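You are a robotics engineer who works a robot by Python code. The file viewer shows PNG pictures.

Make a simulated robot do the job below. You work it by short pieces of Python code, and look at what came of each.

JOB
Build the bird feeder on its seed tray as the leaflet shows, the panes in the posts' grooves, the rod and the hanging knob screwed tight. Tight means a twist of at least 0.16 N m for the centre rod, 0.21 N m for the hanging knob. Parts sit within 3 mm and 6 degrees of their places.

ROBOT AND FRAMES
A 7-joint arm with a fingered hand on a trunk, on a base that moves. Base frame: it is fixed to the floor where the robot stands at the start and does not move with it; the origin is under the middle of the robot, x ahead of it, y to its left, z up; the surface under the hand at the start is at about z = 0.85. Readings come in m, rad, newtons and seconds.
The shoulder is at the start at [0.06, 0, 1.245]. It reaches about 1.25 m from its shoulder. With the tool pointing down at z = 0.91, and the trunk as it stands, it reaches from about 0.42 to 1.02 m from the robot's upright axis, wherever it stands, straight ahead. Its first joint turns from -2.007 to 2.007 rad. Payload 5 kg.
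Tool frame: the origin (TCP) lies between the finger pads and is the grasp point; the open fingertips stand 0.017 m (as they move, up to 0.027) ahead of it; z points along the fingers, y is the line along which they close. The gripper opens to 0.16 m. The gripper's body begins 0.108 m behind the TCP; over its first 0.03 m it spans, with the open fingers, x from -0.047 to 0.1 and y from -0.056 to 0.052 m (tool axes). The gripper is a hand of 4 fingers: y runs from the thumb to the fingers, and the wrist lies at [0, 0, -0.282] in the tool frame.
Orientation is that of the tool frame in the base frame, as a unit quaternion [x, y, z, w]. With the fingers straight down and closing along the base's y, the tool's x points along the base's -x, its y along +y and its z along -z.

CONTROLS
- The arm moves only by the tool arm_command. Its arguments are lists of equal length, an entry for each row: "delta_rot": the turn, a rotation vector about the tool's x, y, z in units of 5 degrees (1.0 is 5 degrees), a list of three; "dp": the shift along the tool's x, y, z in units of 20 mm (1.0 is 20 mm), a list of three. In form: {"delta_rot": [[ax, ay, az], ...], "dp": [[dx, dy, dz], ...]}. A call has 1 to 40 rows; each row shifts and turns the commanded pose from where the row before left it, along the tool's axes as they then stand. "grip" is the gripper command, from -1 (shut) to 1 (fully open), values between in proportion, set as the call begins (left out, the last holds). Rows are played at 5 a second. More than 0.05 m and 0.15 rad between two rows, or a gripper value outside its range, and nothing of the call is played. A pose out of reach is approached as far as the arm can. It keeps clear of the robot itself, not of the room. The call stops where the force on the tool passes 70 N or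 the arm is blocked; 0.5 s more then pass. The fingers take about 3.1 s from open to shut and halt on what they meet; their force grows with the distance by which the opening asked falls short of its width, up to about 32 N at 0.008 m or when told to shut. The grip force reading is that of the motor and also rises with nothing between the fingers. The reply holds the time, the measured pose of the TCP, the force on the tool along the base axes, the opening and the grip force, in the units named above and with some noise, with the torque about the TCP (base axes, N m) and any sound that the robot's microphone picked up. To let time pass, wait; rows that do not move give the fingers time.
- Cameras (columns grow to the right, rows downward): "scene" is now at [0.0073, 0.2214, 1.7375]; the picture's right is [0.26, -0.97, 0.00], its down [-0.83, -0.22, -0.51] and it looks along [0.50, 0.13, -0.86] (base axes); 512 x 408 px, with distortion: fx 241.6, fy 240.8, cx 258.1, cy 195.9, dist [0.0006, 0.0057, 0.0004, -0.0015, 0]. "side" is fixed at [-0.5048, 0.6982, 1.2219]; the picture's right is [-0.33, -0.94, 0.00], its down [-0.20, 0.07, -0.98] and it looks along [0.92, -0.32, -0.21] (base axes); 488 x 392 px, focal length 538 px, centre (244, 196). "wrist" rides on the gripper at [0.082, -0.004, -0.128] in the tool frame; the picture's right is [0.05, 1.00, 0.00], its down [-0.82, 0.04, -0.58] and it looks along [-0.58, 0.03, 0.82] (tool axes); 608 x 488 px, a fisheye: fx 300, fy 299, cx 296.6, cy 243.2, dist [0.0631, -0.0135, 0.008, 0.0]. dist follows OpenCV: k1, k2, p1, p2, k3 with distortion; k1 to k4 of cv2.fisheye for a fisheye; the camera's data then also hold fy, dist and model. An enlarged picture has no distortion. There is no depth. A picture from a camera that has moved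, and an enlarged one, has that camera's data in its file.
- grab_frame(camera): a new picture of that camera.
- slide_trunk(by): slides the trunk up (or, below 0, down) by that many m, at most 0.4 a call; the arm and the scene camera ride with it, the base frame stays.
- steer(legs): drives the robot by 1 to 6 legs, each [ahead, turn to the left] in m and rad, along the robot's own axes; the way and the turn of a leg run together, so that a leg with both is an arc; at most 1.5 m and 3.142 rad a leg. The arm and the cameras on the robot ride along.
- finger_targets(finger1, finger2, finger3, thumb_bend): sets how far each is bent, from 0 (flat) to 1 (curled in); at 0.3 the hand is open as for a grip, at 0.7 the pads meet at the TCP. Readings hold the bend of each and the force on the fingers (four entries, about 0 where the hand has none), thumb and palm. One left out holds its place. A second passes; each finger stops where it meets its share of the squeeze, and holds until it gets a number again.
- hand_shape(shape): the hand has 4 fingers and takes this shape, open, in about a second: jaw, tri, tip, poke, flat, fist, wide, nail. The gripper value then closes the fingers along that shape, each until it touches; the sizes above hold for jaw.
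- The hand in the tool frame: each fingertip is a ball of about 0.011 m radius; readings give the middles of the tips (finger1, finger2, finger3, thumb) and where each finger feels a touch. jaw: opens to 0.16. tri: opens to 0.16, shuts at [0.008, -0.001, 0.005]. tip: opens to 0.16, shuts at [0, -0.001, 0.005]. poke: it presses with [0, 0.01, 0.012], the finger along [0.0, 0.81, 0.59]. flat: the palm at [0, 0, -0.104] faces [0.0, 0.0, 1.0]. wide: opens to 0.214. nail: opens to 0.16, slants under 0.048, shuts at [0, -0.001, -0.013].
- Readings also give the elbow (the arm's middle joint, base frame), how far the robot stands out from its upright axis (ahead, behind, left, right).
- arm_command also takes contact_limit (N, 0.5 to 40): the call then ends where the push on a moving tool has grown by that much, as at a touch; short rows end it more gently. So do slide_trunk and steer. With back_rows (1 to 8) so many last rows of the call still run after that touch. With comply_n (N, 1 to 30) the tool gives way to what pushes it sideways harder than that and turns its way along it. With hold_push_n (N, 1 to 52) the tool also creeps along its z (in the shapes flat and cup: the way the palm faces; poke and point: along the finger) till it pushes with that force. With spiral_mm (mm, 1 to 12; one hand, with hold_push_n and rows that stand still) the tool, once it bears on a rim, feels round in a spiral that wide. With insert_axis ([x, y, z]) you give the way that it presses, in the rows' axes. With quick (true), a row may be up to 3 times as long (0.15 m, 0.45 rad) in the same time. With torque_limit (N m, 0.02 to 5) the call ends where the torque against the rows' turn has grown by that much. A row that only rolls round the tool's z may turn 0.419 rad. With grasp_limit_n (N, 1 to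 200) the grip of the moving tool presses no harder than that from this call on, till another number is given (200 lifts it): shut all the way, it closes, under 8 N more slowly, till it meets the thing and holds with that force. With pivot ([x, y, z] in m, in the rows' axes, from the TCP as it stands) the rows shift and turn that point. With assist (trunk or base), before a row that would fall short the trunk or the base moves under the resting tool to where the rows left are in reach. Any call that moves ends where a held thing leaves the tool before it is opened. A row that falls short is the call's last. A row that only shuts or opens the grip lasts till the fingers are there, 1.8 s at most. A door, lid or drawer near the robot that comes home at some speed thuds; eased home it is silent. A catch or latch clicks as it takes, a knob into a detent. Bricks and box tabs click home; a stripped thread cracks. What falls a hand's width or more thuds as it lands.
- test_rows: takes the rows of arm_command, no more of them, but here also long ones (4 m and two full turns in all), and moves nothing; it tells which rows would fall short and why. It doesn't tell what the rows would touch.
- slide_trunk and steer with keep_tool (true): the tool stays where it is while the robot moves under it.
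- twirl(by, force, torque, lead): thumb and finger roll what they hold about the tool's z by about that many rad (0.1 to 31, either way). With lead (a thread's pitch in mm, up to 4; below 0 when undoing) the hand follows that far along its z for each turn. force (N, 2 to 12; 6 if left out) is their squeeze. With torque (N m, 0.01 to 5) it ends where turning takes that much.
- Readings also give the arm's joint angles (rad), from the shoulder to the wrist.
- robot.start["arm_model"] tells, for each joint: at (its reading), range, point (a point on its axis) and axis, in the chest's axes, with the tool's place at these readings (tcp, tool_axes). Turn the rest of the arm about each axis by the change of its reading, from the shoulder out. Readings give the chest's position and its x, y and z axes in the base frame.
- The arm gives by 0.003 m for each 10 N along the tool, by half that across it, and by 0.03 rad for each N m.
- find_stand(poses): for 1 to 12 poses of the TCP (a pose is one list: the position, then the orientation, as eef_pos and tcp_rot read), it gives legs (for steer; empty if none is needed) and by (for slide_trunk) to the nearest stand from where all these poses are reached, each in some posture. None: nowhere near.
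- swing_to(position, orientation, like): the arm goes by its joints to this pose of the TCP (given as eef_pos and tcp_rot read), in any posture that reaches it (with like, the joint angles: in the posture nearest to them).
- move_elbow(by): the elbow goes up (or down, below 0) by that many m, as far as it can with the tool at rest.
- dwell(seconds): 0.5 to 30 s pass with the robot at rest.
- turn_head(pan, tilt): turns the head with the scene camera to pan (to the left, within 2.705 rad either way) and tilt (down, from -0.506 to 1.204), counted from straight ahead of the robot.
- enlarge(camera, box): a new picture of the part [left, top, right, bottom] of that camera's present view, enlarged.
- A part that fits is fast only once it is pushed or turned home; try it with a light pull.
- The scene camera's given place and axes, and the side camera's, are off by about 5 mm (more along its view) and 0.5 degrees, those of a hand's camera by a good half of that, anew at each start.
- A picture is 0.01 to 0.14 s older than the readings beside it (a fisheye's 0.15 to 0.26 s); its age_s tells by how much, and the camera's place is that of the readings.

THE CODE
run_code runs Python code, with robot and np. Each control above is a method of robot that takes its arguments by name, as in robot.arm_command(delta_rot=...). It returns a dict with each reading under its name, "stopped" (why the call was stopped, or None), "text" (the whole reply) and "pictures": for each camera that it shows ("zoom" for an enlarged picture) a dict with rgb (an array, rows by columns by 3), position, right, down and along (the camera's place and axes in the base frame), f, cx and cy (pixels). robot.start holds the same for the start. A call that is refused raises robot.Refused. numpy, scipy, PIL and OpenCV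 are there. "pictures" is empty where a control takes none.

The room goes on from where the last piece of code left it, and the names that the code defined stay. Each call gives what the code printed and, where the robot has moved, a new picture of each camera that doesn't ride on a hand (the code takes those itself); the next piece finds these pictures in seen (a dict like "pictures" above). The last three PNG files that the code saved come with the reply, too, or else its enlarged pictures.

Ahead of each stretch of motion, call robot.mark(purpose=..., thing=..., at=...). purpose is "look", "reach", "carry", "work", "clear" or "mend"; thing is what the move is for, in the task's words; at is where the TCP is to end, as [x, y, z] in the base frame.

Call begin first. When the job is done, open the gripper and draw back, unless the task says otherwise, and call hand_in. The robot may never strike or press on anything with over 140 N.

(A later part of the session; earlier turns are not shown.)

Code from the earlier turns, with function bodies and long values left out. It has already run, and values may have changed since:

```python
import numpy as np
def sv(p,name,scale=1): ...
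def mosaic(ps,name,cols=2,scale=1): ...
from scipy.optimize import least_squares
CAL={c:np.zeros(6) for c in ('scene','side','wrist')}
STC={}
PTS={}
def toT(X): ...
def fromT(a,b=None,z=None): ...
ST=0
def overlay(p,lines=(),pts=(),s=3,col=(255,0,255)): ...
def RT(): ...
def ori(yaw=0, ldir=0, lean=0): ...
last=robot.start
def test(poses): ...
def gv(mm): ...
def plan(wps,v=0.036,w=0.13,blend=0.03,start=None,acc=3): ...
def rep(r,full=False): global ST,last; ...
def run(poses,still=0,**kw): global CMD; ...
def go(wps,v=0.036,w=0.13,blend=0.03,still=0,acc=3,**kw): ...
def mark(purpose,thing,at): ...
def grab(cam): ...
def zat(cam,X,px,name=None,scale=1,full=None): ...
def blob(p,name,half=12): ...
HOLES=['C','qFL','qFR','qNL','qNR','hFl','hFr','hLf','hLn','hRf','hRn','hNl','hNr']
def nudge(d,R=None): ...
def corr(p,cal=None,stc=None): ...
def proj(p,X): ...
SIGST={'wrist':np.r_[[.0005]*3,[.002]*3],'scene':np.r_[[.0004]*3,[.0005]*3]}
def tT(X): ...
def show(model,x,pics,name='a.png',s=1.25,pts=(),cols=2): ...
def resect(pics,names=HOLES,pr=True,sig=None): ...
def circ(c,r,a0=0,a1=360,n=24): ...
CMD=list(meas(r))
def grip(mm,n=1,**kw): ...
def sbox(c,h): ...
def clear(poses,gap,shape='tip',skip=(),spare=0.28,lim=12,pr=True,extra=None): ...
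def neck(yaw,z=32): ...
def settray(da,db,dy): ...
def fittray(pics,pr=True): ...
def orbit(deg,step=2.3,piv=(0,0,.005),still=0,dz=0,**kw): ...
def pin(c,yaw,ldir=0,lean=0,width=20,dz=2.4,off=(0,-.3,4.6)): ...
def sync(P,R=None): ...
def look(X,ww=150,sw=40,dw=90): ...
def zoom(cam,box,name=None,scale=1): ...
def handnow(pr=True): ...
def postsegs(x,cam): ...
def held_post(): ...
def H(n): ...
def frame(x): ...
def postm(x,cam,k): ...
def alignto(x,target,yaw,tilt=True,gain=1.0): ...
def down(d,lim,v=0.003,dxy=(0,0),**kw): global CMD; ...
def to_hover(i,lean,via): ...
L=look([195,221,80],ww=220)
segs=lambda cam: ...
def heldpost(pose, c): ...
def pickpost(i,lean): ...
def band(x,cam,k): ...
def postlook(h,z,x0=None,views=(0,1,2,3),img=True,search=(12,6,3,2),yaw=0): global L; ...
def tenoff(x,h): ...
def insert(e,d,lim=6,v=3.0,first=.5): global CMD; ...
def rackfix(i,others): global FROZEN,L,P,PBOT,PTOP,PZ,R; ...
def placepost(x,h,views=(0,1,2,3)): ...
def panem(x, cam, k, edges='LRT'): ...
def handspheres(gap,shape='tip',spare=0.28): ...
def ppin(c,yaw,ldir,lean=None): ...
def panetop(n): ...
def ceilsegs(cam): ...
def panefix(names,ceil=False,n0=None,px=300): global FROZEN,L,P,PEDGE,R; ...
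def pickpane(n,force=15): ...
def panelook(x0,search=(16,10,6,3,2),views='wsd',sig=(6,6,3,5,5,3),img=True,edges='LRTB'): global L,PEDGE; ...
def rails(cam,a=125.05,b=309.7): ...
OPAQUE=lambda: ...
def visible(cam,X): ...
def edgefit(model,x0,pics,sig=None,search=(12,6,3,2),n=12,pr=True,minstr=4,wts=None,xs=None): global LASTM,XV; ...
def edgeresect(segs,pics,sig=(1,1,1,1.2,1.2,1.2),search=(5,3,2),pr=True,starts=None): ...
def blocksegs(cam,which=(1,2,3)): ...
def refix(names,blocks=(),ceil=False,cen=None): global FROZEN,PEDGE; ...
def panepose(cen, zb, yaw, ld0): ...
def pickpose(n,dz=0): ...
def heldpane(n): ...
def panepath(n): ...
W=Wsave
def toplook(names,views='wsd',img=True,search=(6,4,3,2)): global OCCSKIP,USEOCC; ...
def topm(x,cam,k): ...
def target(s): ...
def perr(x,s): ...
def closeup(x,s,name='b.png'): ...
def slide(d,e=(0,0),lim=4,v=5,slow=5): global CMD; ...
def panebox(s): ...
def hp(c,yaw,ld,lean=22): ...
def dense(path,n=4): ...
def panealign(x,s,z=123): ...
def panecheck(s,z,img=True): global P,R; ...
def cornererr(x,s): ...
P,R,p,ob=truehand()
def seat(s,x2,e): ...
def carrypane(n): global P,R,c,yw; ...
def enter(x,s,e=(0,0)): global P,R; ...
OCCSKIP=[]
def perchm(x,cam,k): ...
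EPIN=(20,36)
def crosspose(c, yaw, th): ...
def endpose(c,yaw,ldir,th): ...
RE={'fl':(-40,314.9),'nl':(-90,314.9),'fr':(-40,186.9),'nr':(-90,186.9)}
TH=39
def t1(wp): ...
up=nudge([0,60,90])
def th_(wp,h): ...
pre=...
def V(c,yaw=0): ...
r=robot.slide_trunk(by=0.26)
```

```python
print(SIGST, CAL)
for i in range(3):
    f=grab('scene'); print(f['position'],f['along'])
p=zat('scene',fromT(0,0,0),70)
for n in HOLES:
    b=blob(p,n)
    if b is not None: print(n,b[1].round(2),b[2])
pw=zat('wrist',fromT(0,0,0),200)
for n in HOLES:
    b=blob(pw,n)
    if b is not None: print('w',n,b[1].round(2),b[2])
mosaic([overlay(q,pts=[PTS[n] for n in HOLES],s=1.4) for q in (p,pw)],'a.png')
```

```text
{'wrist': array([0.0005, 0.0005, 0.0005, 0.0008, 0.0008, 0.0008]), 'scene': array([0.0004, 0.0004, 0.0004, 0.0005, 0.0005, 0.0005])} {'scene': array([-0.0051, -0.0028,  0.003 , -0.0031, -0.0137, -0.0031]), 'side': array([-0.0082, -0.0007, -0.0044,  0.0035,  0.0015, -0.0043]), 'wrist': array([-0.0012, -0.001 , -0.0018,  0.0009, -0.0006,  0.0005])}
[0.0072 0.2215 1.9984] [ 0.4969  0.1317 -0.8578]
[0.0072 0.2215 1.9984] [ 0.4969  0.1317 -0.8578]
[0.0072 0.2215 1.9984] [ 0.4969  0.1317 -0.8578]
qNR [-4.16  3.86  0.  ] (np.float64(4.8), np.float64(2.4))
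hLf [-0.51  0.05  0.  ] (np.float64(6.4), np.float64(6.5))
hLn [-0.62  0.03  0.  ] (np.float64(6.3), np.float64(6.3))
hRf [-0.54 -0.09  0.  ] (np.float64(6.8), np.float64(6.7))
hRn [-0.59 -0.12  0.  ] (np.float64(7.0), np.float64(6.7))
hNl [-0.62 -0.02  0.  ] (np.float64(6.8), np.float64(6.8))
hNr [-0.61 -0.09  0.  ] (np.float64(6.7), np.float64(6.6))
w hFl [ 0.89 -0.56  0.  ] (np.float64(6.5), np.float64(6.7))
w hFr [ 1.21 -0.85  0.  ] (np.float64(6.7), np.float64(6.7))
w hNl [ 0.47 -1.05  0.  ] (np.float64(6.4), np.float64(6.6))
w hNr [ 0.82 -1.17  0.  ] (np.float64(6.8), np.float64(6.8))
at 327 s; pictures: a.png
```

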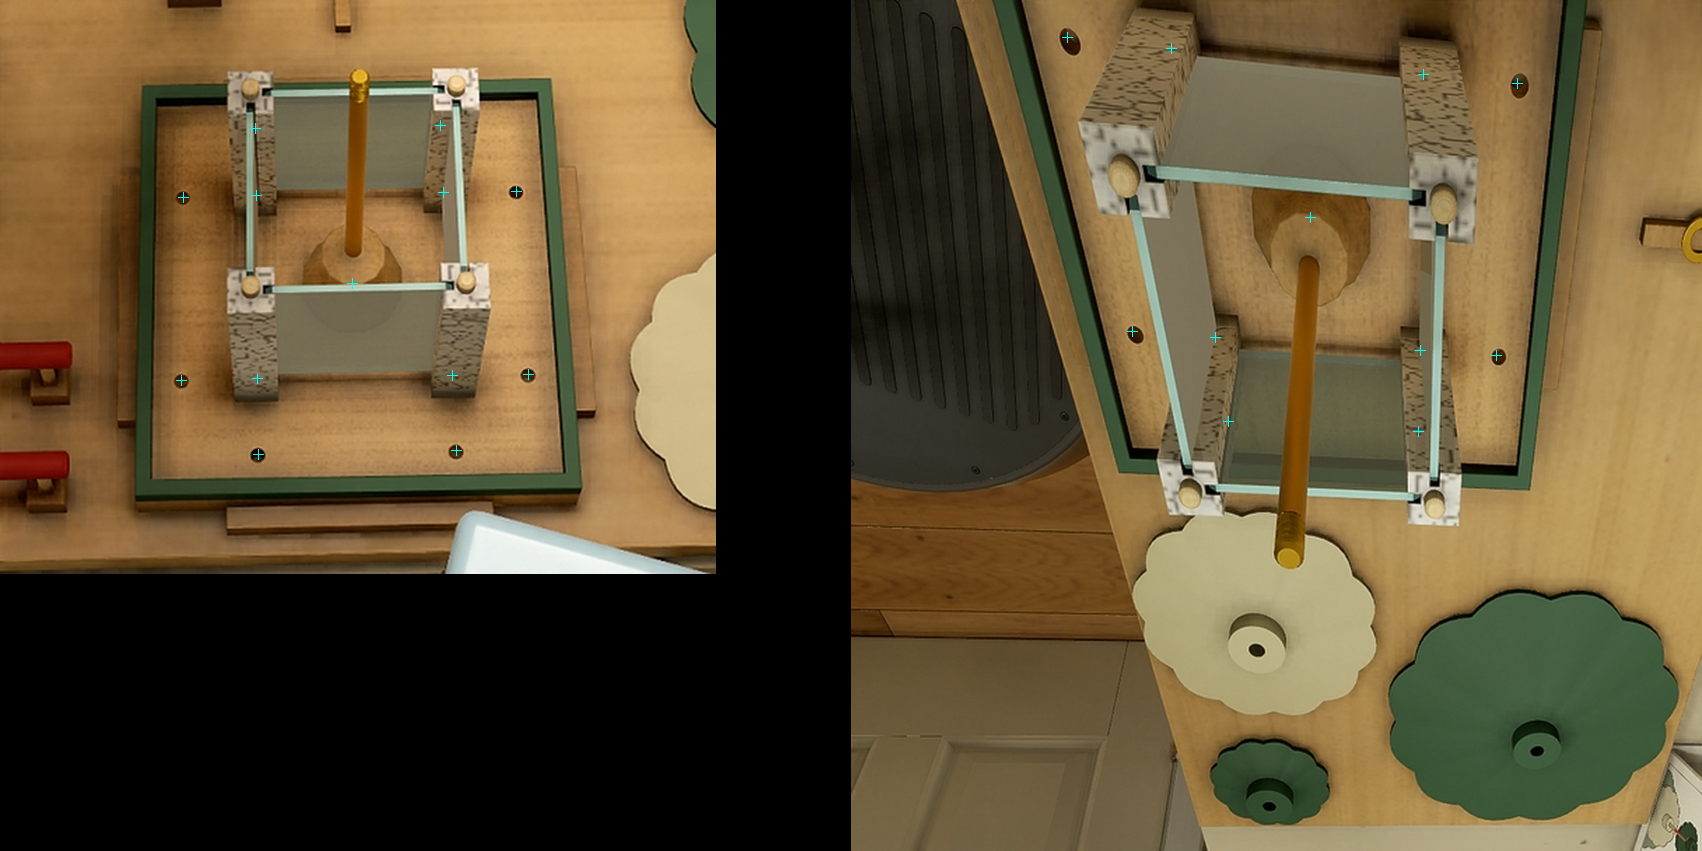

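```python
resect([p],sig=np.array([.001,.001,.0005,.0003,.0003,.0005])); STC_SC=STC[('scene',ST)].copy()
resect([pw]); ROOFW=[zat('wrist',fromT(*c),110) for c in ((123,-270,10),(-49,-197,8),(-60,-331,5))]
def back(g,d): return (g[0]-g[1][:,2]*d/1000,g[1])
BZ=27.9
g=crosspose([*RE['nl'],BZ],90,TH)
wp=[hp([10,130,330],-60,115,18),hp([-50,250,230],5,150,18),back(crosspose([-95,312,50],80,36),60),back(g,34)]
path=plan(wp,v=0.04,w=0.135,blend=.04); print(len(path)); o=clear(dense(path),60,'jaw'); t=test(path); print(t)
clear([back(g,d) for d in range(0,34,3)],26,'jaw')
assert t.startswith('every')
mark('reach','perch',g[0]); rep(robot.hand_shape(shape='jaw'))
r=run(path,still=4,grip=gv(26))
p=zat('wrist',fromT(-90,315,20),300); sv(p,'a.png',1.6)
```

```text
resect ('scene', 121) ['hRf', 'hRn', 'hNl', 'hNr'] [ 0.42 -0.07  0.01] [-0.01 -0.04 -0.01] rms px 0.06
resect ('wrist', 121) ['hFl', 'hFr', 'hNl', 'hNr'] [-0.68  0.51 -0.44] [ 0.48  0.32 -0.93] rms px 0.34
26
clear: all > 12
every row is in reach
fingertips at the last pose, as now bent (base frame): [[0.108, 0.526, 0.886], [0.195, 0.582, 0.931], [0.094, 0.584, 0.886], [0.224, 0.591, 0.955]]
clear: [('f2', 'rackperchnl', 2.3, 0), ('f1', 'rackperchnl', 2.3, 0), ('f3', 'rackperchnl', 2.3, 0), ('th', 'rackperchnl', 4.2, 0)]
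t 328.2 T [ 41.7  18.1 372. ] yaw -89.10 ldir 106 lean 23.18 | err mm [-2.9 -0.8 -0.8] F [-0.3 -0.5  0.1] M [ 0.02  0.04 -0.03] gap 159.8 gf 0.0 
t 334.4 T [-112.6  314.7   59.3] yaw 89.95 ldir 179 lean 35.41 | err mm [ 0.1 -0.2 -0. ] F [-0.2  0.3 -0.3] M [0.   0.01 0.  ] gap 26.8 gf 0.1 
   > mean force: [0.06, -0.38, -0.31]
   > joints allow a turn about the tool's z of: [3.665, -2.094]
at 334 s; pictures: scene, side, a.png
```

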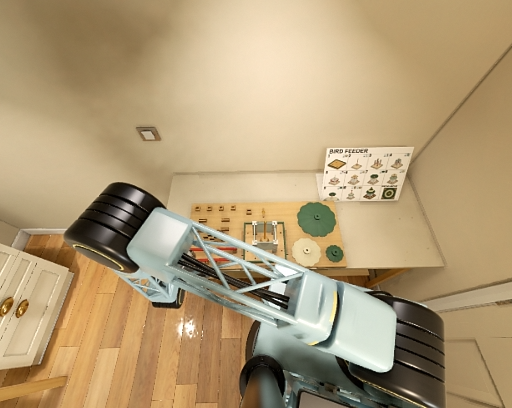

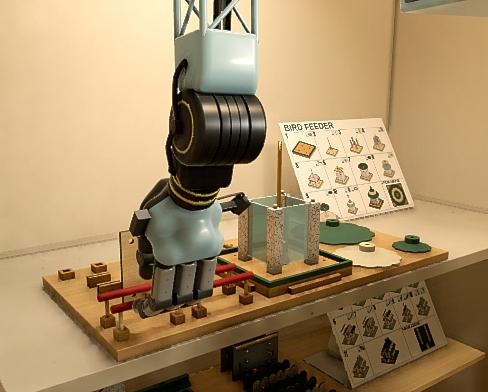

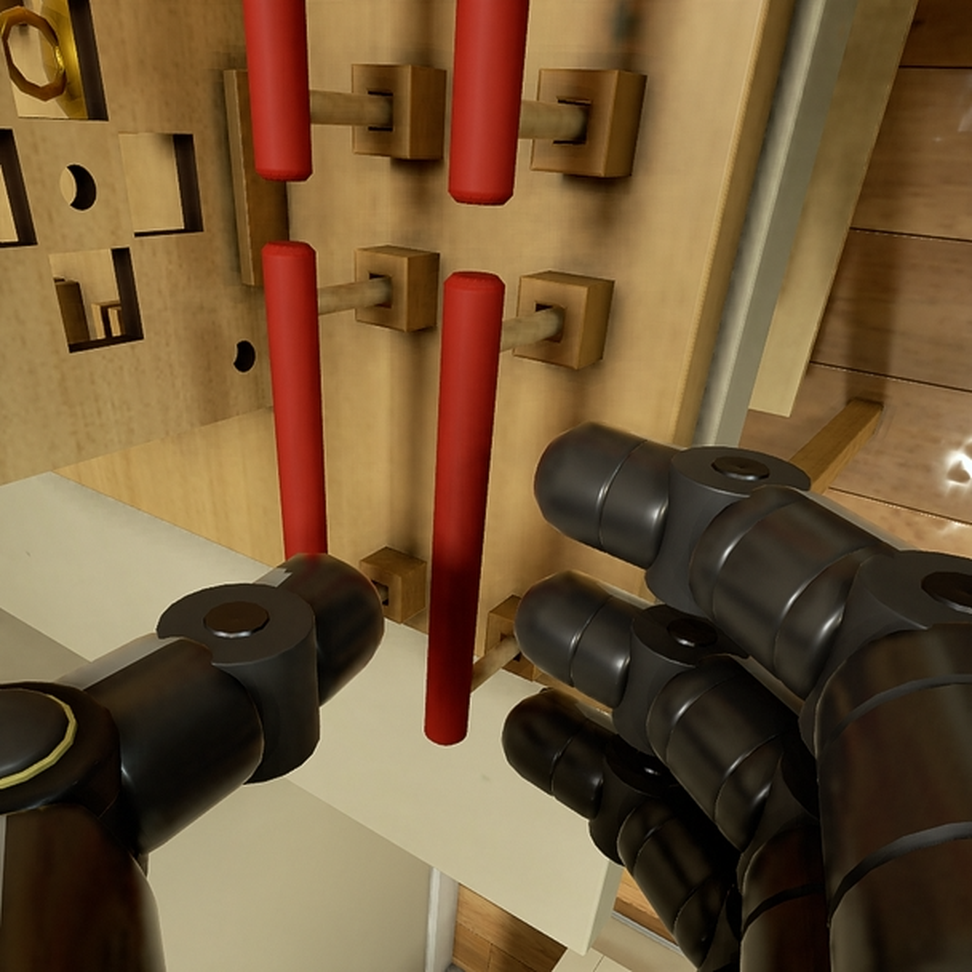

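```python
RP={n:np.array([a,b,-18.3,0,0,0.]) for n,(a,b) in RE.items()}
def perchfix(names,cen,px=300,ceil=False):
    global P,R,L,EPIN,OCCSKIP
    L=[zat('wrist',fromT(*cen),px)]; EPIN=(18,36); OCCSKIP=[]
    segs=lambda cam: sum([perchm(RP[n],cam,0) for n in names],[])+(ceilsegs(cam) if ceil else [])
    edgeresect(segs,L,search=(10,6,4,3,2)); P,R=handnow()
    overlay(L[0],[tT(np.array(s)) for s in segs(toT(corr(L[0])['position']))],s=1.6).save('a.png')
perchfix(['nl','fl','nr','fr'],(-80,290,20))
print(last['fingertips'])
```

```text
fit [ 1.16  0.45 -0.05 -0.48 -0.69 -0.18] sd [0.11 0.08 0.18 0.94 1.05 0.72] n [298] med px 0.16 inl 284
  true hand [-110.54  315.76   59.63] yaw 89.97 ldir 180 lean 35.34 | cam-read [-111.69  315.31   59.68] | cmd [-112.77  314.9    59.32] yaw 90.00 ldir -180 lean 35.19
[[0.03, 0.0243, 0.0067], [0.0, 0.0232, 0.0055], [-0.0297, 0.0233, 0.0058], [-0.0003, -0.0259, 0.0047]]
at 334 s; pictures: a.png
```

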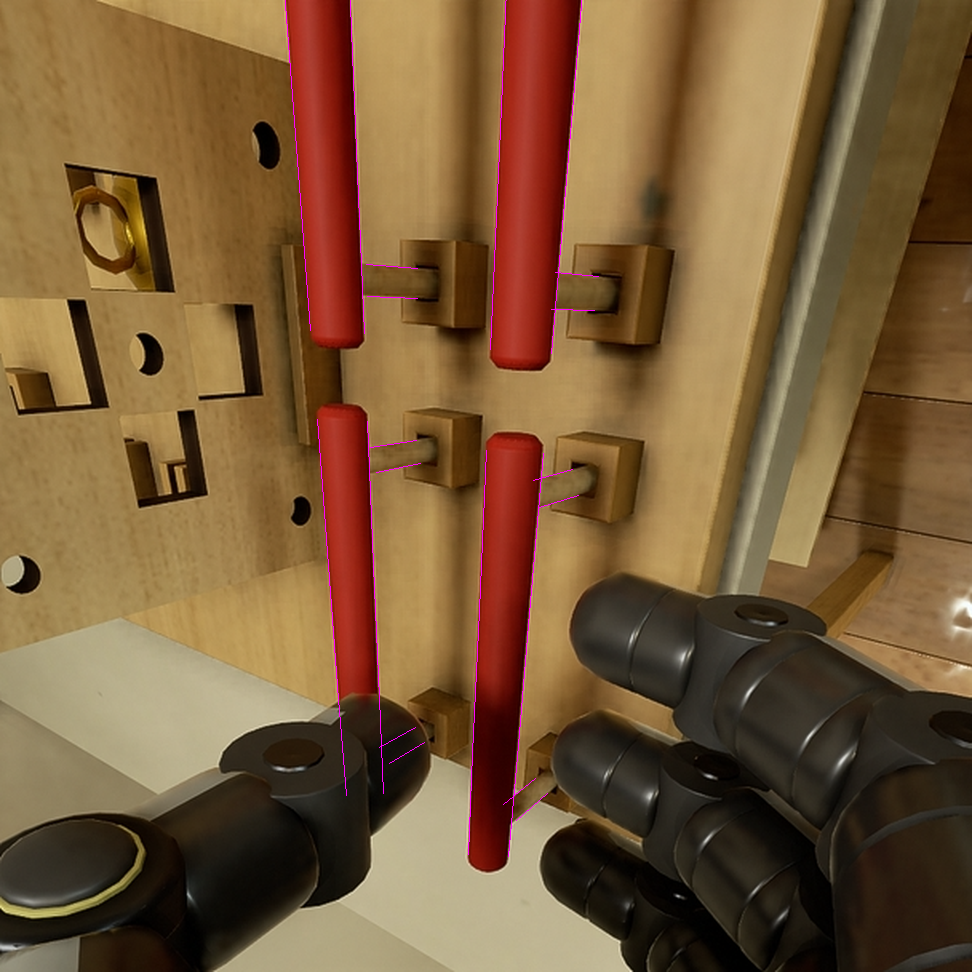

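```python
sync(P); r=go([g],v=0.009,acc=3,still=3)
perchfix(['nl','fl','nr','fr'],(-80,290,20))
e=(R.T@(fromT(*RE['nl'],BZ)-P))*1000; print('bar in tool',e.round(2))
if abs(e[1])<2 and abs(e[2]-5)<1.3:
    r=grip(0,grasp_limit_n=16); print(r['fingertips'],r['finger forces'])
    p=zat('wrist',fromT(-90,315,20),260); sv(p,'b.png',1.4)
```

```text
t 336.3 T [-96.4 313.6  32.1] yaw 89.95 ldir 179 lean 35.41 | err mm [-3.2 -1.3  0.6] F [ 0.7 -0.2  0. ] M [-0.02  0.03  0.  ] gap 26.8 gf 0.0 
   > mean force: [-0.12, -0.05, 0.08]
   > joints allow a turn about the tool's z of: [3.665, -1.92]
fit [ 0.55  0.57  0.57 -0.64 -0.44 -0.6 ] sd [0.09 0.05 0.13 0.93 1.01 0.7 ] n [264] med px 0.16 inl 248
  true hand [-93.58 315.06  31.97] yaw 89.97 ldir 180 lean 35.43 | cam-read [-94.14 314.49  31.4 ] | cmd [-93.17 314.9   31.53] yaw 90.00 ldir -180 lean 35.19
bar in tool [ 0.16 -0.56  5.39]
t 338.0 T [-96.3 313.7  32. ] yaw 89.68 ldir 179 lean 35.33 | err mm [-3.2 -1.2  0.5] F [ 0.5 -0.6  0.6] M [ 0.    0.   -0.02] gap 7.5 gf 16.3 
   > mean force: [-0.01, -0.15, -0.1]
   > touch: [[0.0302, 0.0027, 0.0063], [0.0006, 0.004, 0.0055], [-0.0294, 0.0042, 0.0048], [0.0001, -0.008, 0.0055]]
   > joints allow a turn about the tool's z of: [3.665, -1.92]
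[[0.0307, 0.0119, 0.0058], [0.0, 0.0123, 0.0059], [-0.0296, 0.0129, 0.006], [0.0001, -0.0172, 0.0043]] [5.9, 5.1, 4.7, 0.1, 15.4, 0.1]
at 338 s; pictures: scene, side, a.png, b.png
```

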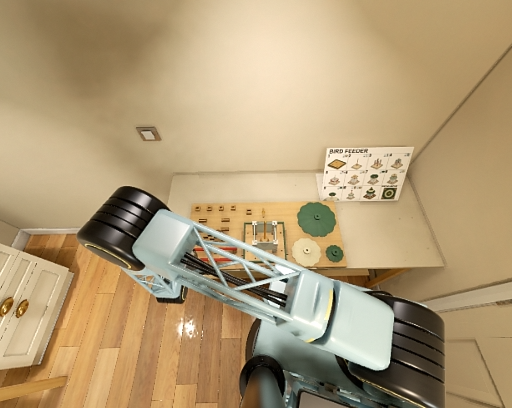

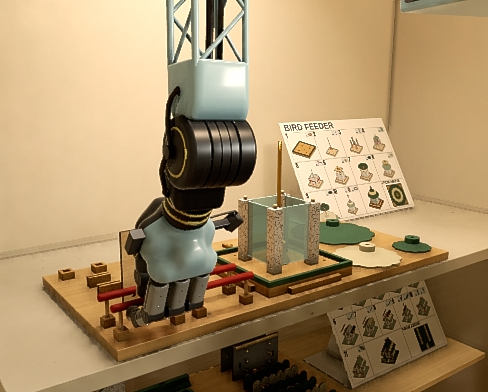

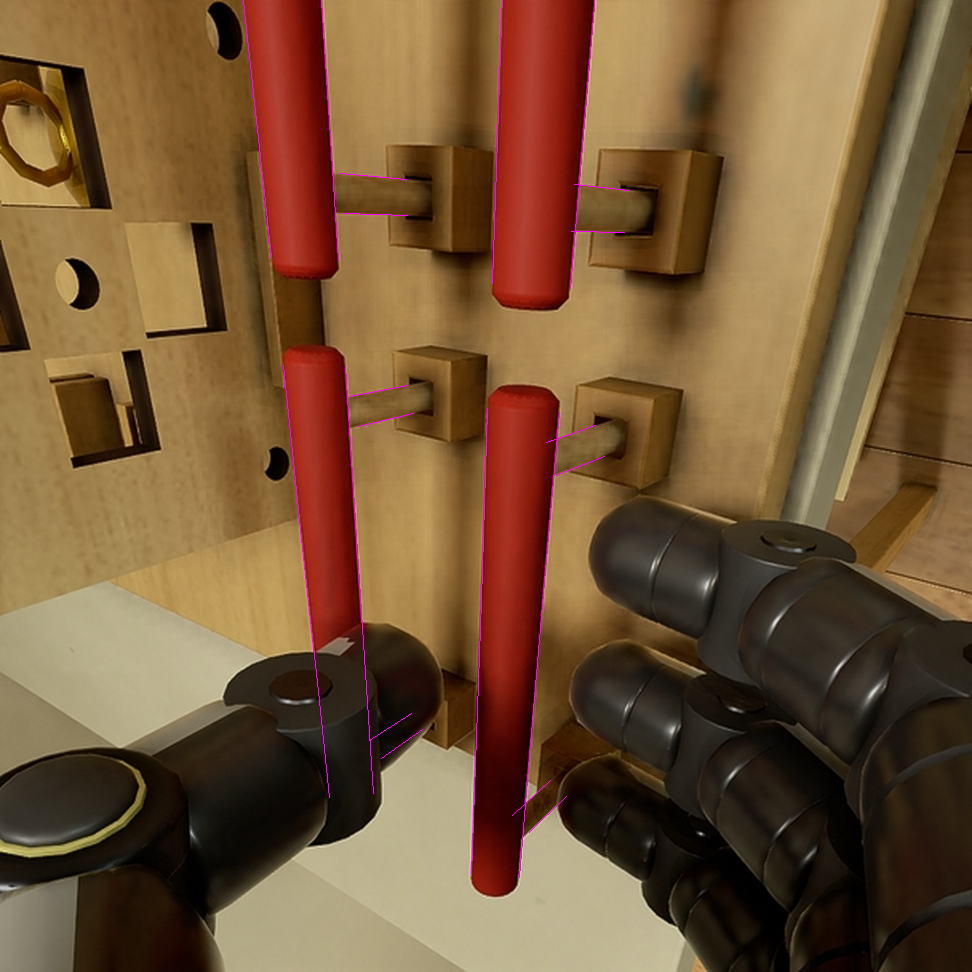

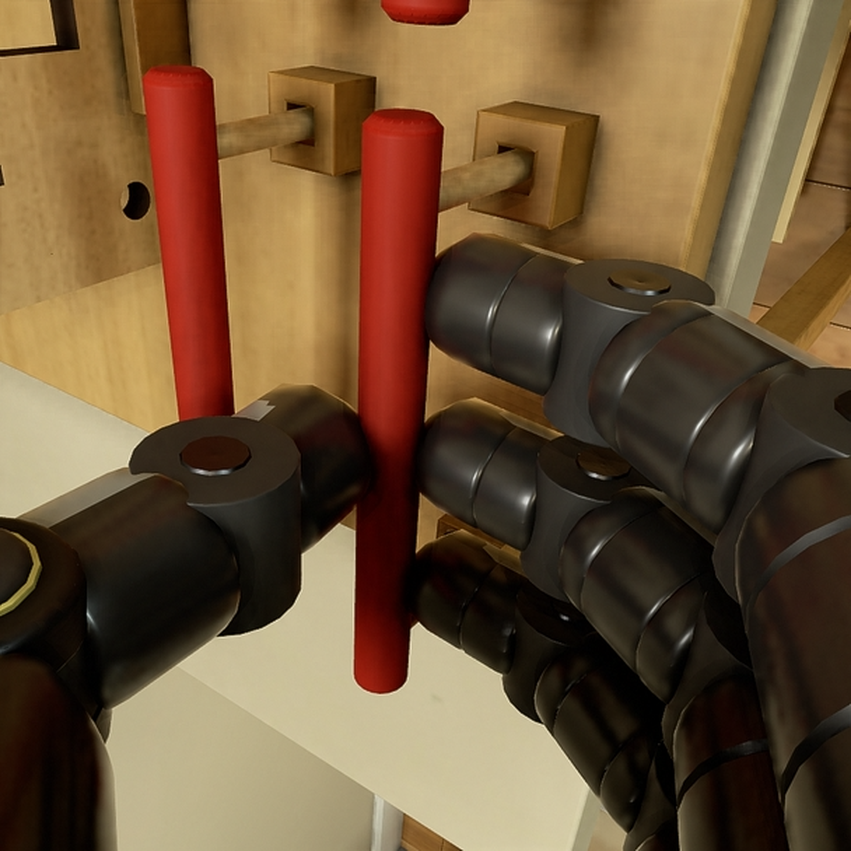

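```python
def heldperch(n,g):
    a,b=RE[n]; S=[[a,b+s,BZ,6] for s in np.linspace(-53,53,15)]+[[a,b+s*45,z,3] for s in (1,-1) for z in np.linspace(-15.5,20,9)]; S=np.array(S)
    return np.c_[(tT(S[:,:3])-g[0])@g[1]*1000,S[:,3]]
EHOLE={'N':('hNr','hNl'),'F':('hFr','hFl'),'L':('hLn','hLf'),'R':('hRn','hRf')}
def etarget(s):
    A,B=[H(n)[:2] for n in EHOLE[s]]; d=B-A; return (A+B)/2,np.degrees(np.arctan2(d[1],d[0]))-90
W.pop('rackperchnl')
c,yw=etarget('N'); print(c,yw)
cp=lambda a,b,z,y=90: crosspose([a,b,z],y,TH)
wp=[cp(-90,314.9,72),cp(-93,280,98),cp(-90,90,98),cp(c[0]-1.5,c[1]+3,80,90+yw),cp(c[0]-1.5,c[1],58,90+yw)]
path=plan(wp,v=0.03,w=0.13,blend=.02); o=clear(dense(path),8,'jaw',extra=heldperch('nl',g)); t=test(path); print(len(path),t)
assert t.startswith('every') and o[0][1][0]>1.5
mark('carry','perch',cp(c[0],c[1],33)[0]); r=run(path,still=4)
mosaic([zat('wrist',fromT(-80,0,20),260),zat('side',fromT(-80,0,20),110),zat('scene',fromT(-80,0,20),50)],'a.png',scale=1.3)
```

```text
[-79.9393   0.7596] -0.31339869773688633
clear: [('held', 'board', 2.5, 0), ('th', 'postNL', 3.4, 48), ('held', 'rackperchnr', 6.2, 12), ('held', 'rimN', 8.3, 59), ('th', 'paneN', 8.6, 58), ('held', 'tray', 11.6, 59)]
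15 every row is in reach
fingertips at the last pose, as now bent (base frame): [[0.322, 0.26, 0.935], [0.314, 0.289, 0.935], [0.304, 0.318, 0.935], [0.335, 0.295, 0.954]]
t 341.9 T [-88.8   1.3  59.7] yaw 89.42 ldir 180 lean 35.20 | err mm [-4.2  0.6 -1.9] F [-0.5  0.2  0.1] M [-0.02 -0.01  0.  ] gap 7.4 gf 15.9 
   > mean force: [-0.08, 0.01, -0.23]
   > touch: [[0.03, 0.0032, 0.0063], [0.0005, 0.0038, 0.0048], [-0.0304, 0.0038, 0.0051], [0.0004, -0.0081, 0.0052]]
   > joints allow a turn about the tool's z of: [3.665, -1.571]
at 342 s; pictures: scene, side, a.png
```

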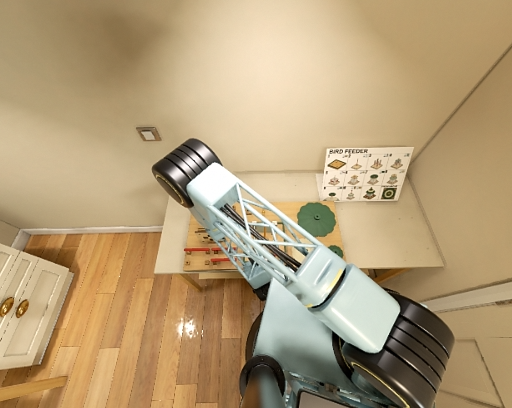

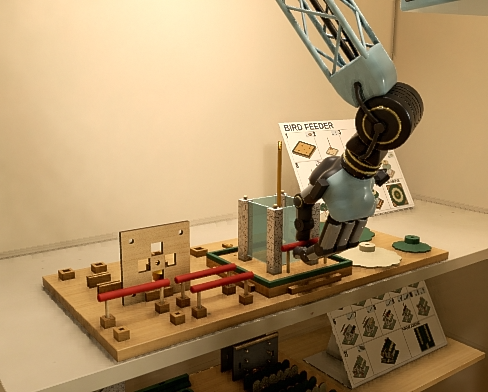

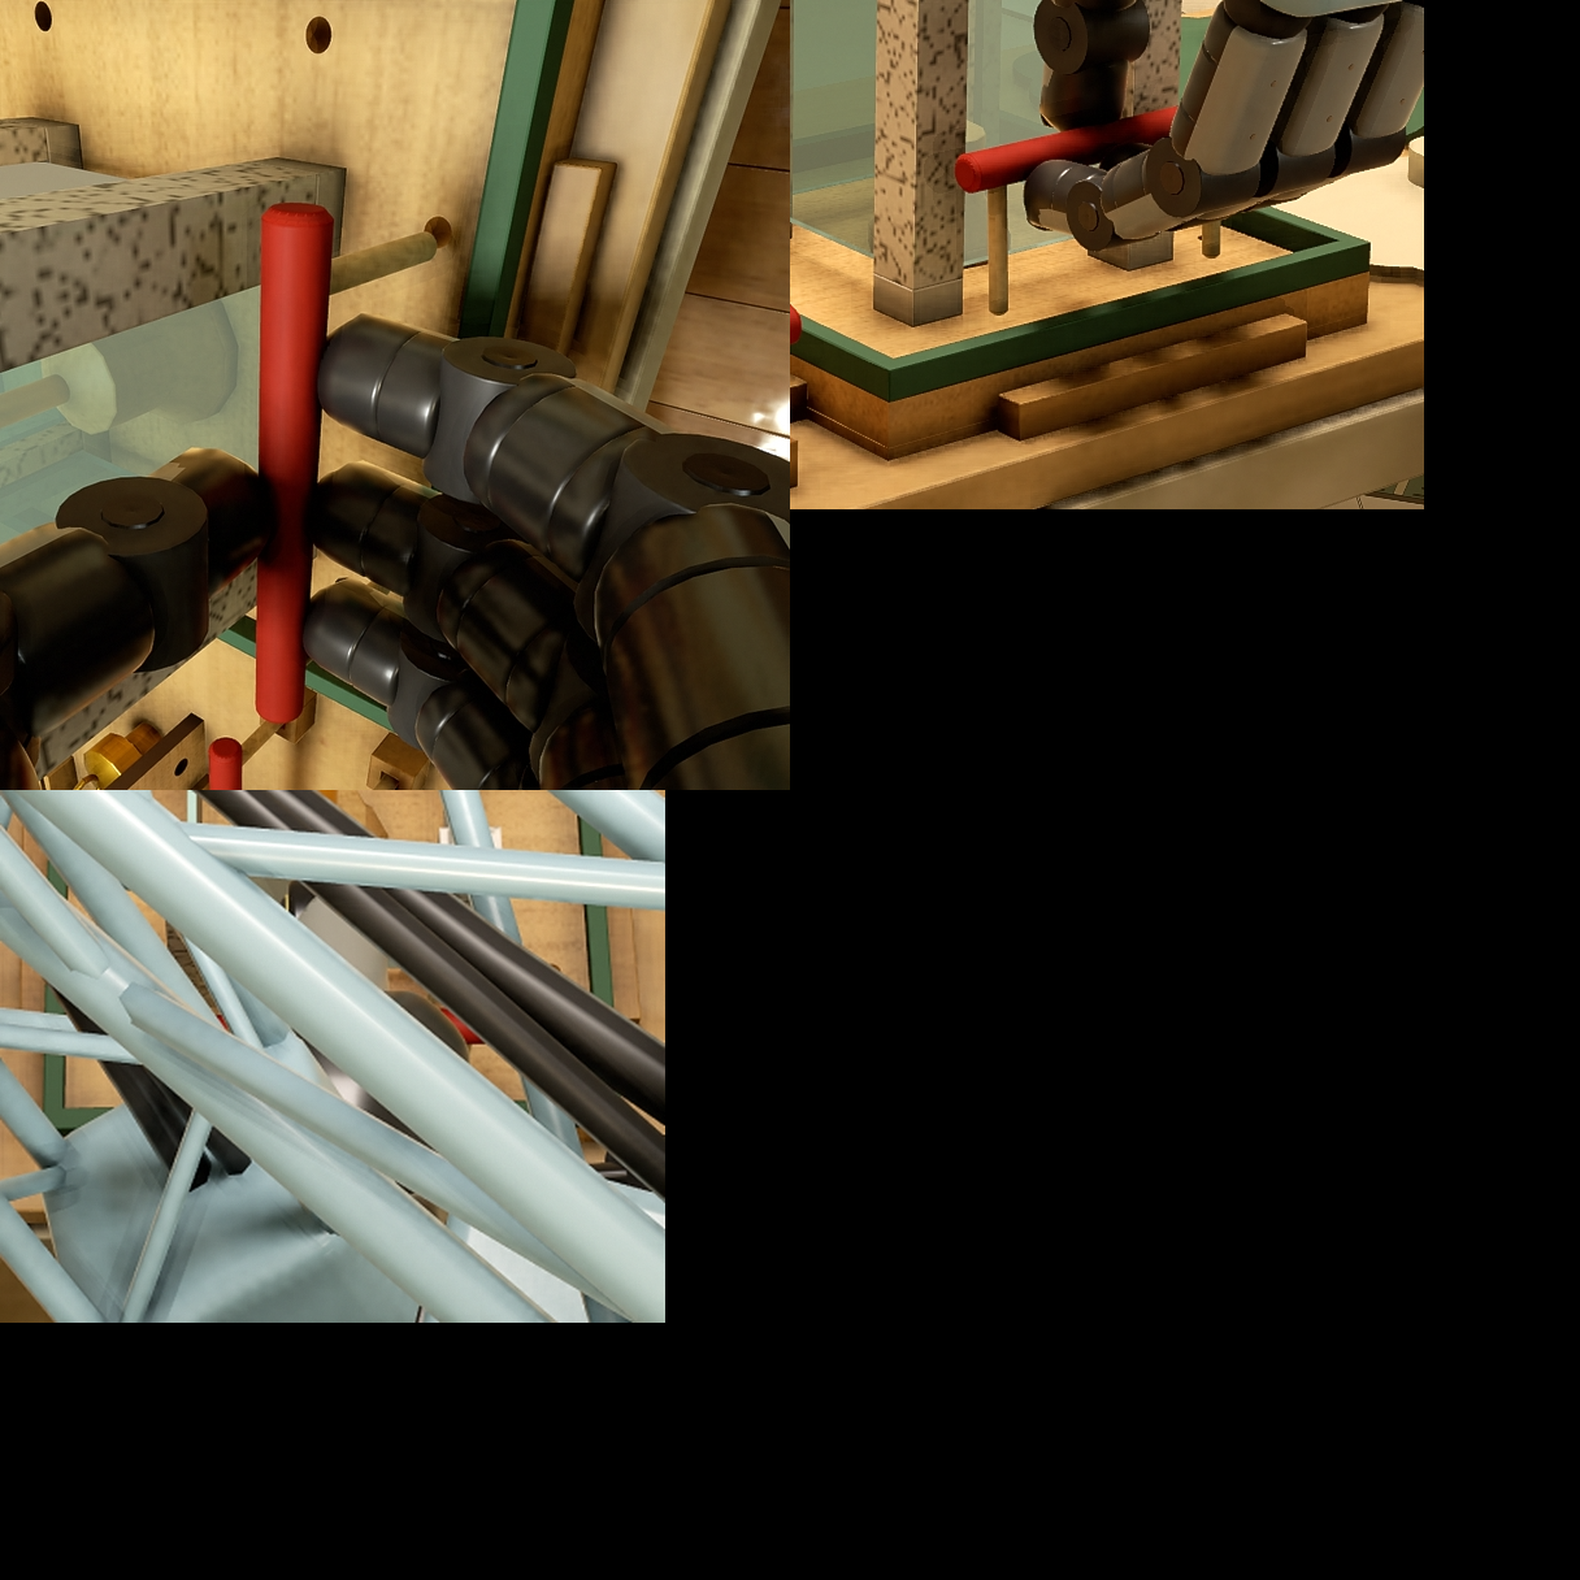

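```python
def trayres(cen,px=330,extra=()):
    global P,R
    f=grab('wrist'); ps=[]
    q=corr(f)
    for n in HOLES:
        if n[0]!='h': continue
        u,v=proj(q,PTS[n])[0]
        if 35<u<573 and 35<v<453 and (PTS[n]-q['position'])@q['along']>0 and visible(toT(q['position']),H(n)[None]+[0,0,.5])[0]:
            p=zat('wrist',PTS[n],100,full=f); ps.append((n,p))
    key=('wrist',ST); STC.pop(key,None); ob=[]
    for it in range(2):
        ob=[]
        for n,p in ps:
            b=blob(p,n)
            if b is not None and max(abs(b[2][0]-6.8),abs(b[2][1]-6.8))<0.55: ob.append((n,p,b[0][0],b[0][1]))
        if not ob: print('no holes'); break
        res=lambda x:np.r_[np.concatenate([(proj(corr(o[1],stc={key:x}),PTS[o[0]])[0]-o[2:4])/1.0 for o in ob]),x/np.array([.0008]*3+[.001]*3)]
        s=least_squares(res,np.zeros(6),x_scale=1e-3,loss='soft_l1',f_scale=2); STC[key]=s.x
    if ob: print('resect',[o[0] for o in ob],(s.x[:3]@RT()*1000).round(2),(s.x[3:]@RT()*1000).round(2),'res px',s.fun[:-6].round(1))
    P,R=handnow()
def perchlook(x0,views='wd',search=(14,8,5,3,2),sig=(4,4,3,4,3,2),img=True):
    global L,EPIN
    EPIN=(3,36); c,M=frame(x0); L=[]; fw,fs,fd=grab('wrist'),grab('scene'),grab('side')
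    if 'w' in views: L.append(zat('wrist',tT(c+[0,0,25]),260,full=fw))
    if 'd' in views: L.append(zat('side',tT(c+[0,0,25]),100,full=fd))
    if 's' in views: L.append(zat('scene',tT(c+[0,0,25]),42,full=fs))
    x=edgefit(perchm,x0,L,sig=sig,search=search)
    if img: show(perchm,x,L,s=1.3,cols=len(L) if len(L)<3 else 2)
    return x
def eerr(x,s):
    cc,M=frame(x); E=[]
    for n in EHOLE[s]:
        d=[cc+M@[0,sb*45,0]-H(n) for sb in (1,-1)]; E.append(min(d,key=np.linalg.norm))
    print('  pin errors',EHOLE[s],np.round(E,2).tolist()); return np.array(E)
def pinclose(x,s,views=('wrist','side'),name='b.png'):
    cc,M=frame(x); F={c:grab(c) for c in views}; ims=[]
    for n in EHOLE[s]:
        X=tT(H(n)+[0,0,min(x[2],10)/2])
        for cam in views:
            p=zat(cam,X,{'wrist':100,'scene':40,'side':70}[cam],full=F[cam]); im=overlay(p,[tT(np.array(S)) for S in circ(H(n),3.35)]+[tT(np.array(S)) for sb in (1,-1) for S in circ(cc+M@[0,sb*45,0],3)],s=3); u,v=proj(corr(p),X)[0]*3; ims.append(im.crop((u-220,v-220,u+220,v+220)))
    mosaic(ims,name,cols=len(views))
trayres((-80,0,0))
x=perchlook([-82,.7,11,0,0,0]); eerr(x,'N'); pinclose(x,'N')
```

```text
resect ['hRf', 'hRn'] [ 0.83 -1.75  0.1 ] [-0.13  0.04 -0.24] res px [ 0.3 -0.4 -0.3  0. ]
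  true hand [-86.84   1.57  61.26] yaw 89.51 ldir 180 lean 35.18 | cam-read [-87.67   3.32  61.16] | cmd [-84.61   0.78  61.63] yaw 89.69 ldir 180 lean 35.19
fit [-83.65   1.49  10.82   2.99  -0.14   0.52] sd [0.19 0.14 0.12 0.3  0.17 0.15] n [83, 57] med px 0.19 inl 130
  pin errors ('hNr', 'hNl') [[-3.06, 0.71, 10.69], [-4.37, 0.75, 10.95]]
at 342 s; pictures: a.png, b.png
```

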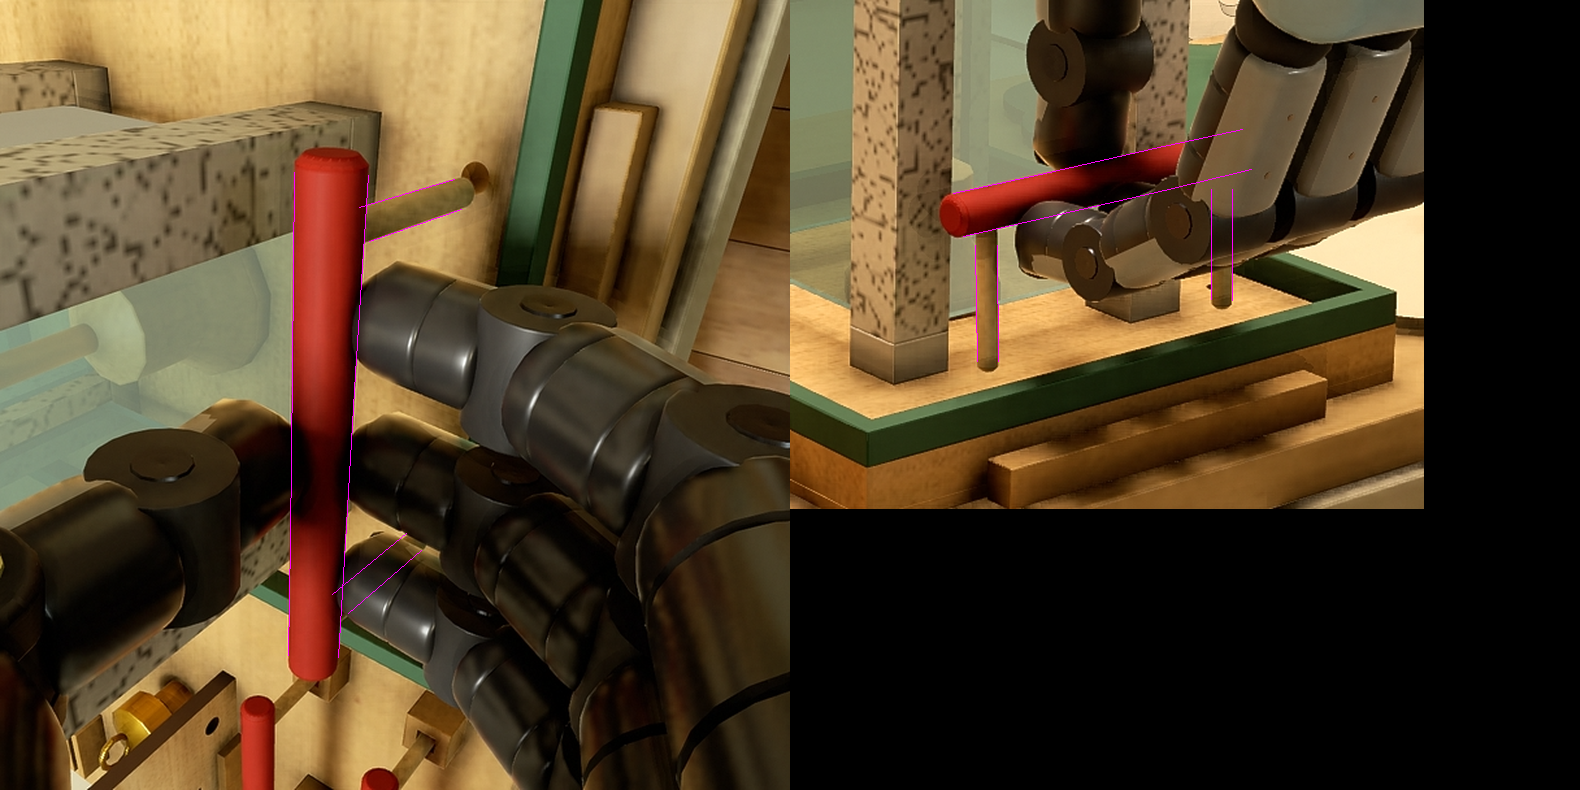

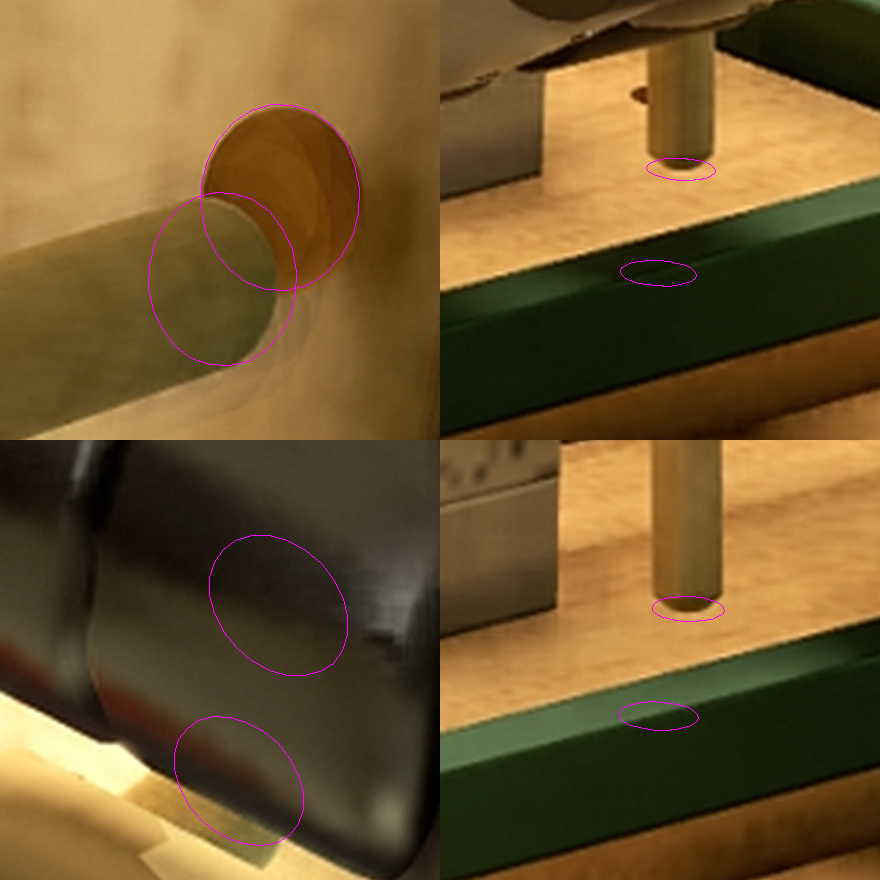

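```python
def ealign(x,s,z=2.5,keep=(0,0)):
    c,yw=etarget(s); x=np.array(x,float).copy(); x[3]-=keep[0]; x[4]-=keep[1]
    while x[5]-yw>90: yw+=180
    while x[5]-yw<-90: yw-=180
    g=alignto(x,[c[0],c[1],z],yw); r=go([g],v=0.006,acc=2,still=4); return c,yw
c,yw=ealign(x,'N',keep=(1,0))
trayres((-80,0,0))
x=perchlook([c[0],c[1],2.5,1,0,yw],sig=(2,2,2,1,1,1),search=(10,6,3,2),img=False); E=eerr(x,'N'); pinclose(x,'N')
```

```text
t 343.4 T [-86.2  -0.5  53.1] yaw 88.91 ldir 179 lean 37.36 | err mm [-3.5 -0.7 -0.1] F [-0.4 -1.3  0.2] M [ 0.    0.01 -0.01] gap 7.4 gf 16.4 
   > mean force: [-0.12, -0.15, -0.11]
   > touch: [[0.0301, 0.0028, 0.0065], [-0.0001, 0.0038, 0.0054], [-0.0306, 0.0037, 0.0051], [0.0001, -0.0086, 0.0048]]
   > joints allow a turn about the tool's z of: [3.665, -1.571]
resect ['hRf', 'hRn'] [ 0.93 -0.09  1.19] [-0.12 -0.25  0.03] res px [-0.3 -0.1 -0.   0.1]
  true hand [-84.39   0.85  52.23] yaw 89.01 ldir 179 lean 37.47 | cam-read [-85.32   0.94  51.04] | cmd [-82.67   0.21  53.25] yaw 88.89 ldir 179 lean 37.17
fit [-79.57   0.4    2.59   0.61  -0.05   0.04] sd [0.19 0.14 0.14 0.3  0.17 0.15] n [79, 56] med px 0.23 inl 127
  pin errors ('hNr', 'hNl') [[0.64, -0.38, 2.55], [0.09, -0.34, 2.62]]
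at 343 s; pictures: scene, side, b.png
```

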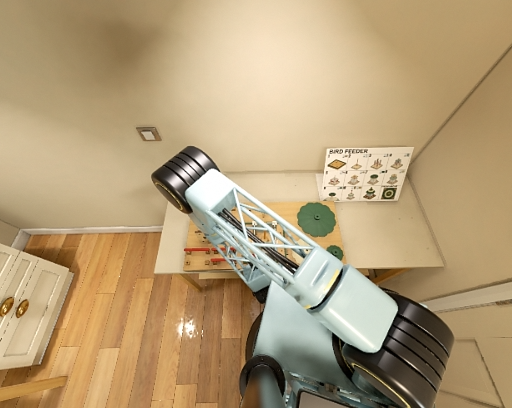

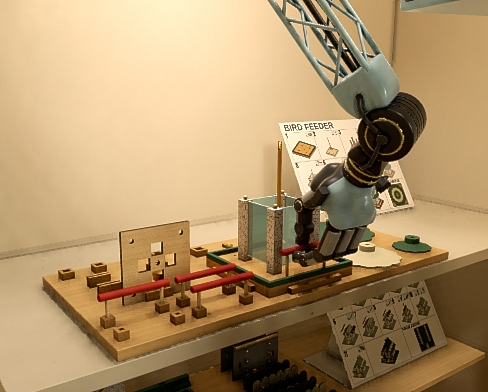

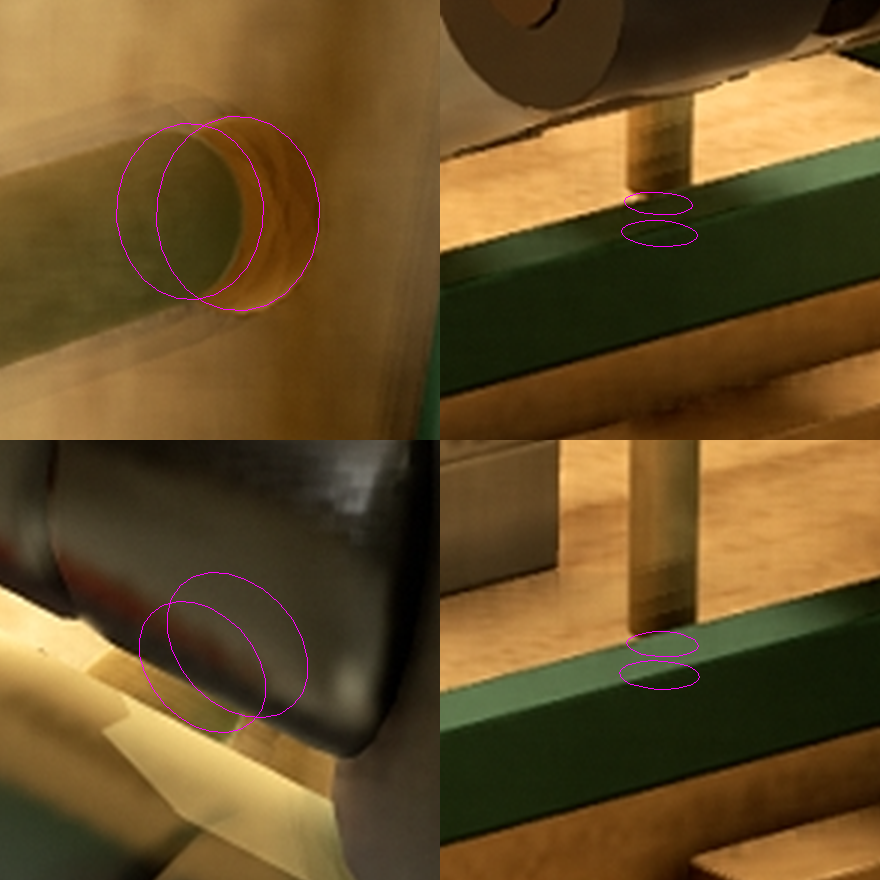

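```python
z0=toT(CMD[0])[2]; r=insert([0.35,-0.3],20,lim=4,v=2.5)
print(r['finger forces'],r.get('touch'))
trayres((-80,0,0))
def perchseat(s,x0,views='wd'):
    global L,EPIN
    EPIN=(17,36); c,M=frame(x0); L=[]
    if 'w' in views: L.append(zat('wrist',tT(c+[0,0,35]),260))
    if 'd' in views: L.append(zat('side',tT(c+[0,0,35]),100))
    if 's' in views: L.append(zat('scene',tT(c+[0,0,35]),42))
    x=edgefit(perchm,x0,L,sig=(1,1,4,2,1,1),search=(14,8,5,3,2)); show(perchm,x,L,s=1.3,cols=2); return x
x2=perchseat('N',[c[0],c[1],x[2]-(z0-toT(CMD[0])[2]),0,0,yw])
```

```text
t 346.2 T [-86.1  -0.9  35.7] yaw 89.01 ldir 179 lean 37.49 | err mm [0. 0. 0.] F [-0.2 -0.1  0.7] M [ 0.09 -0.03 -0.06] gap 6.9 gf 16.0 STOP: stopped in row 11: the force on the tool changed by as much as was asked; the commanded pose now lies on the row's line, as far along as the tool got
   > touch: [[0.0301, 0.0028, 0.0058], [0.0001, 0.0034, 0.0052], [-0.0308, 0.0042, 0.005], [0.0002, -0.0083, 0.0047]]
   > joints allow a turn about the tool's z of: [3.665, -1.571]
   > stopped in row 11: the force on the tool changed by as much as was asked; the commanded pose now lies on the row's line, as far along as the tool got
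   went down 17.4
[6.0, 5.1, 4.5, 0.0, 16.5, 0.1] [[0.0301, 0.0028, 0.0058], [0.0001, 0.0034, 0.0052], [-0.0308, 0.0042, 0.005], [0.0002, -0.0083, 0.0047]]
resect ['hRf', 'hRn'] [ 1.65 -0.35  0.3 ] [-0.05  0.12  0.04] res px [ 0.5 -0.2 -0.5  0.1]
  true hand [-84.72   0.92  35.45] yaw 89.03 ldir 179 lean 37.52 | cam-read [-86.37   1.28  35.15] | cmd [-83.02   0.51  35.85] yaw 88.89 ldir 179 lean 37.17
fit [-79.9    0.6  -14.33   0.97  -0.03  -0.2 ] sd [0.31 0.19 0.14 0.45 0.21 0.18] n [77, 54] med px 0.23 inl 111
at 346 s; pictures: scene, side, a.png
```

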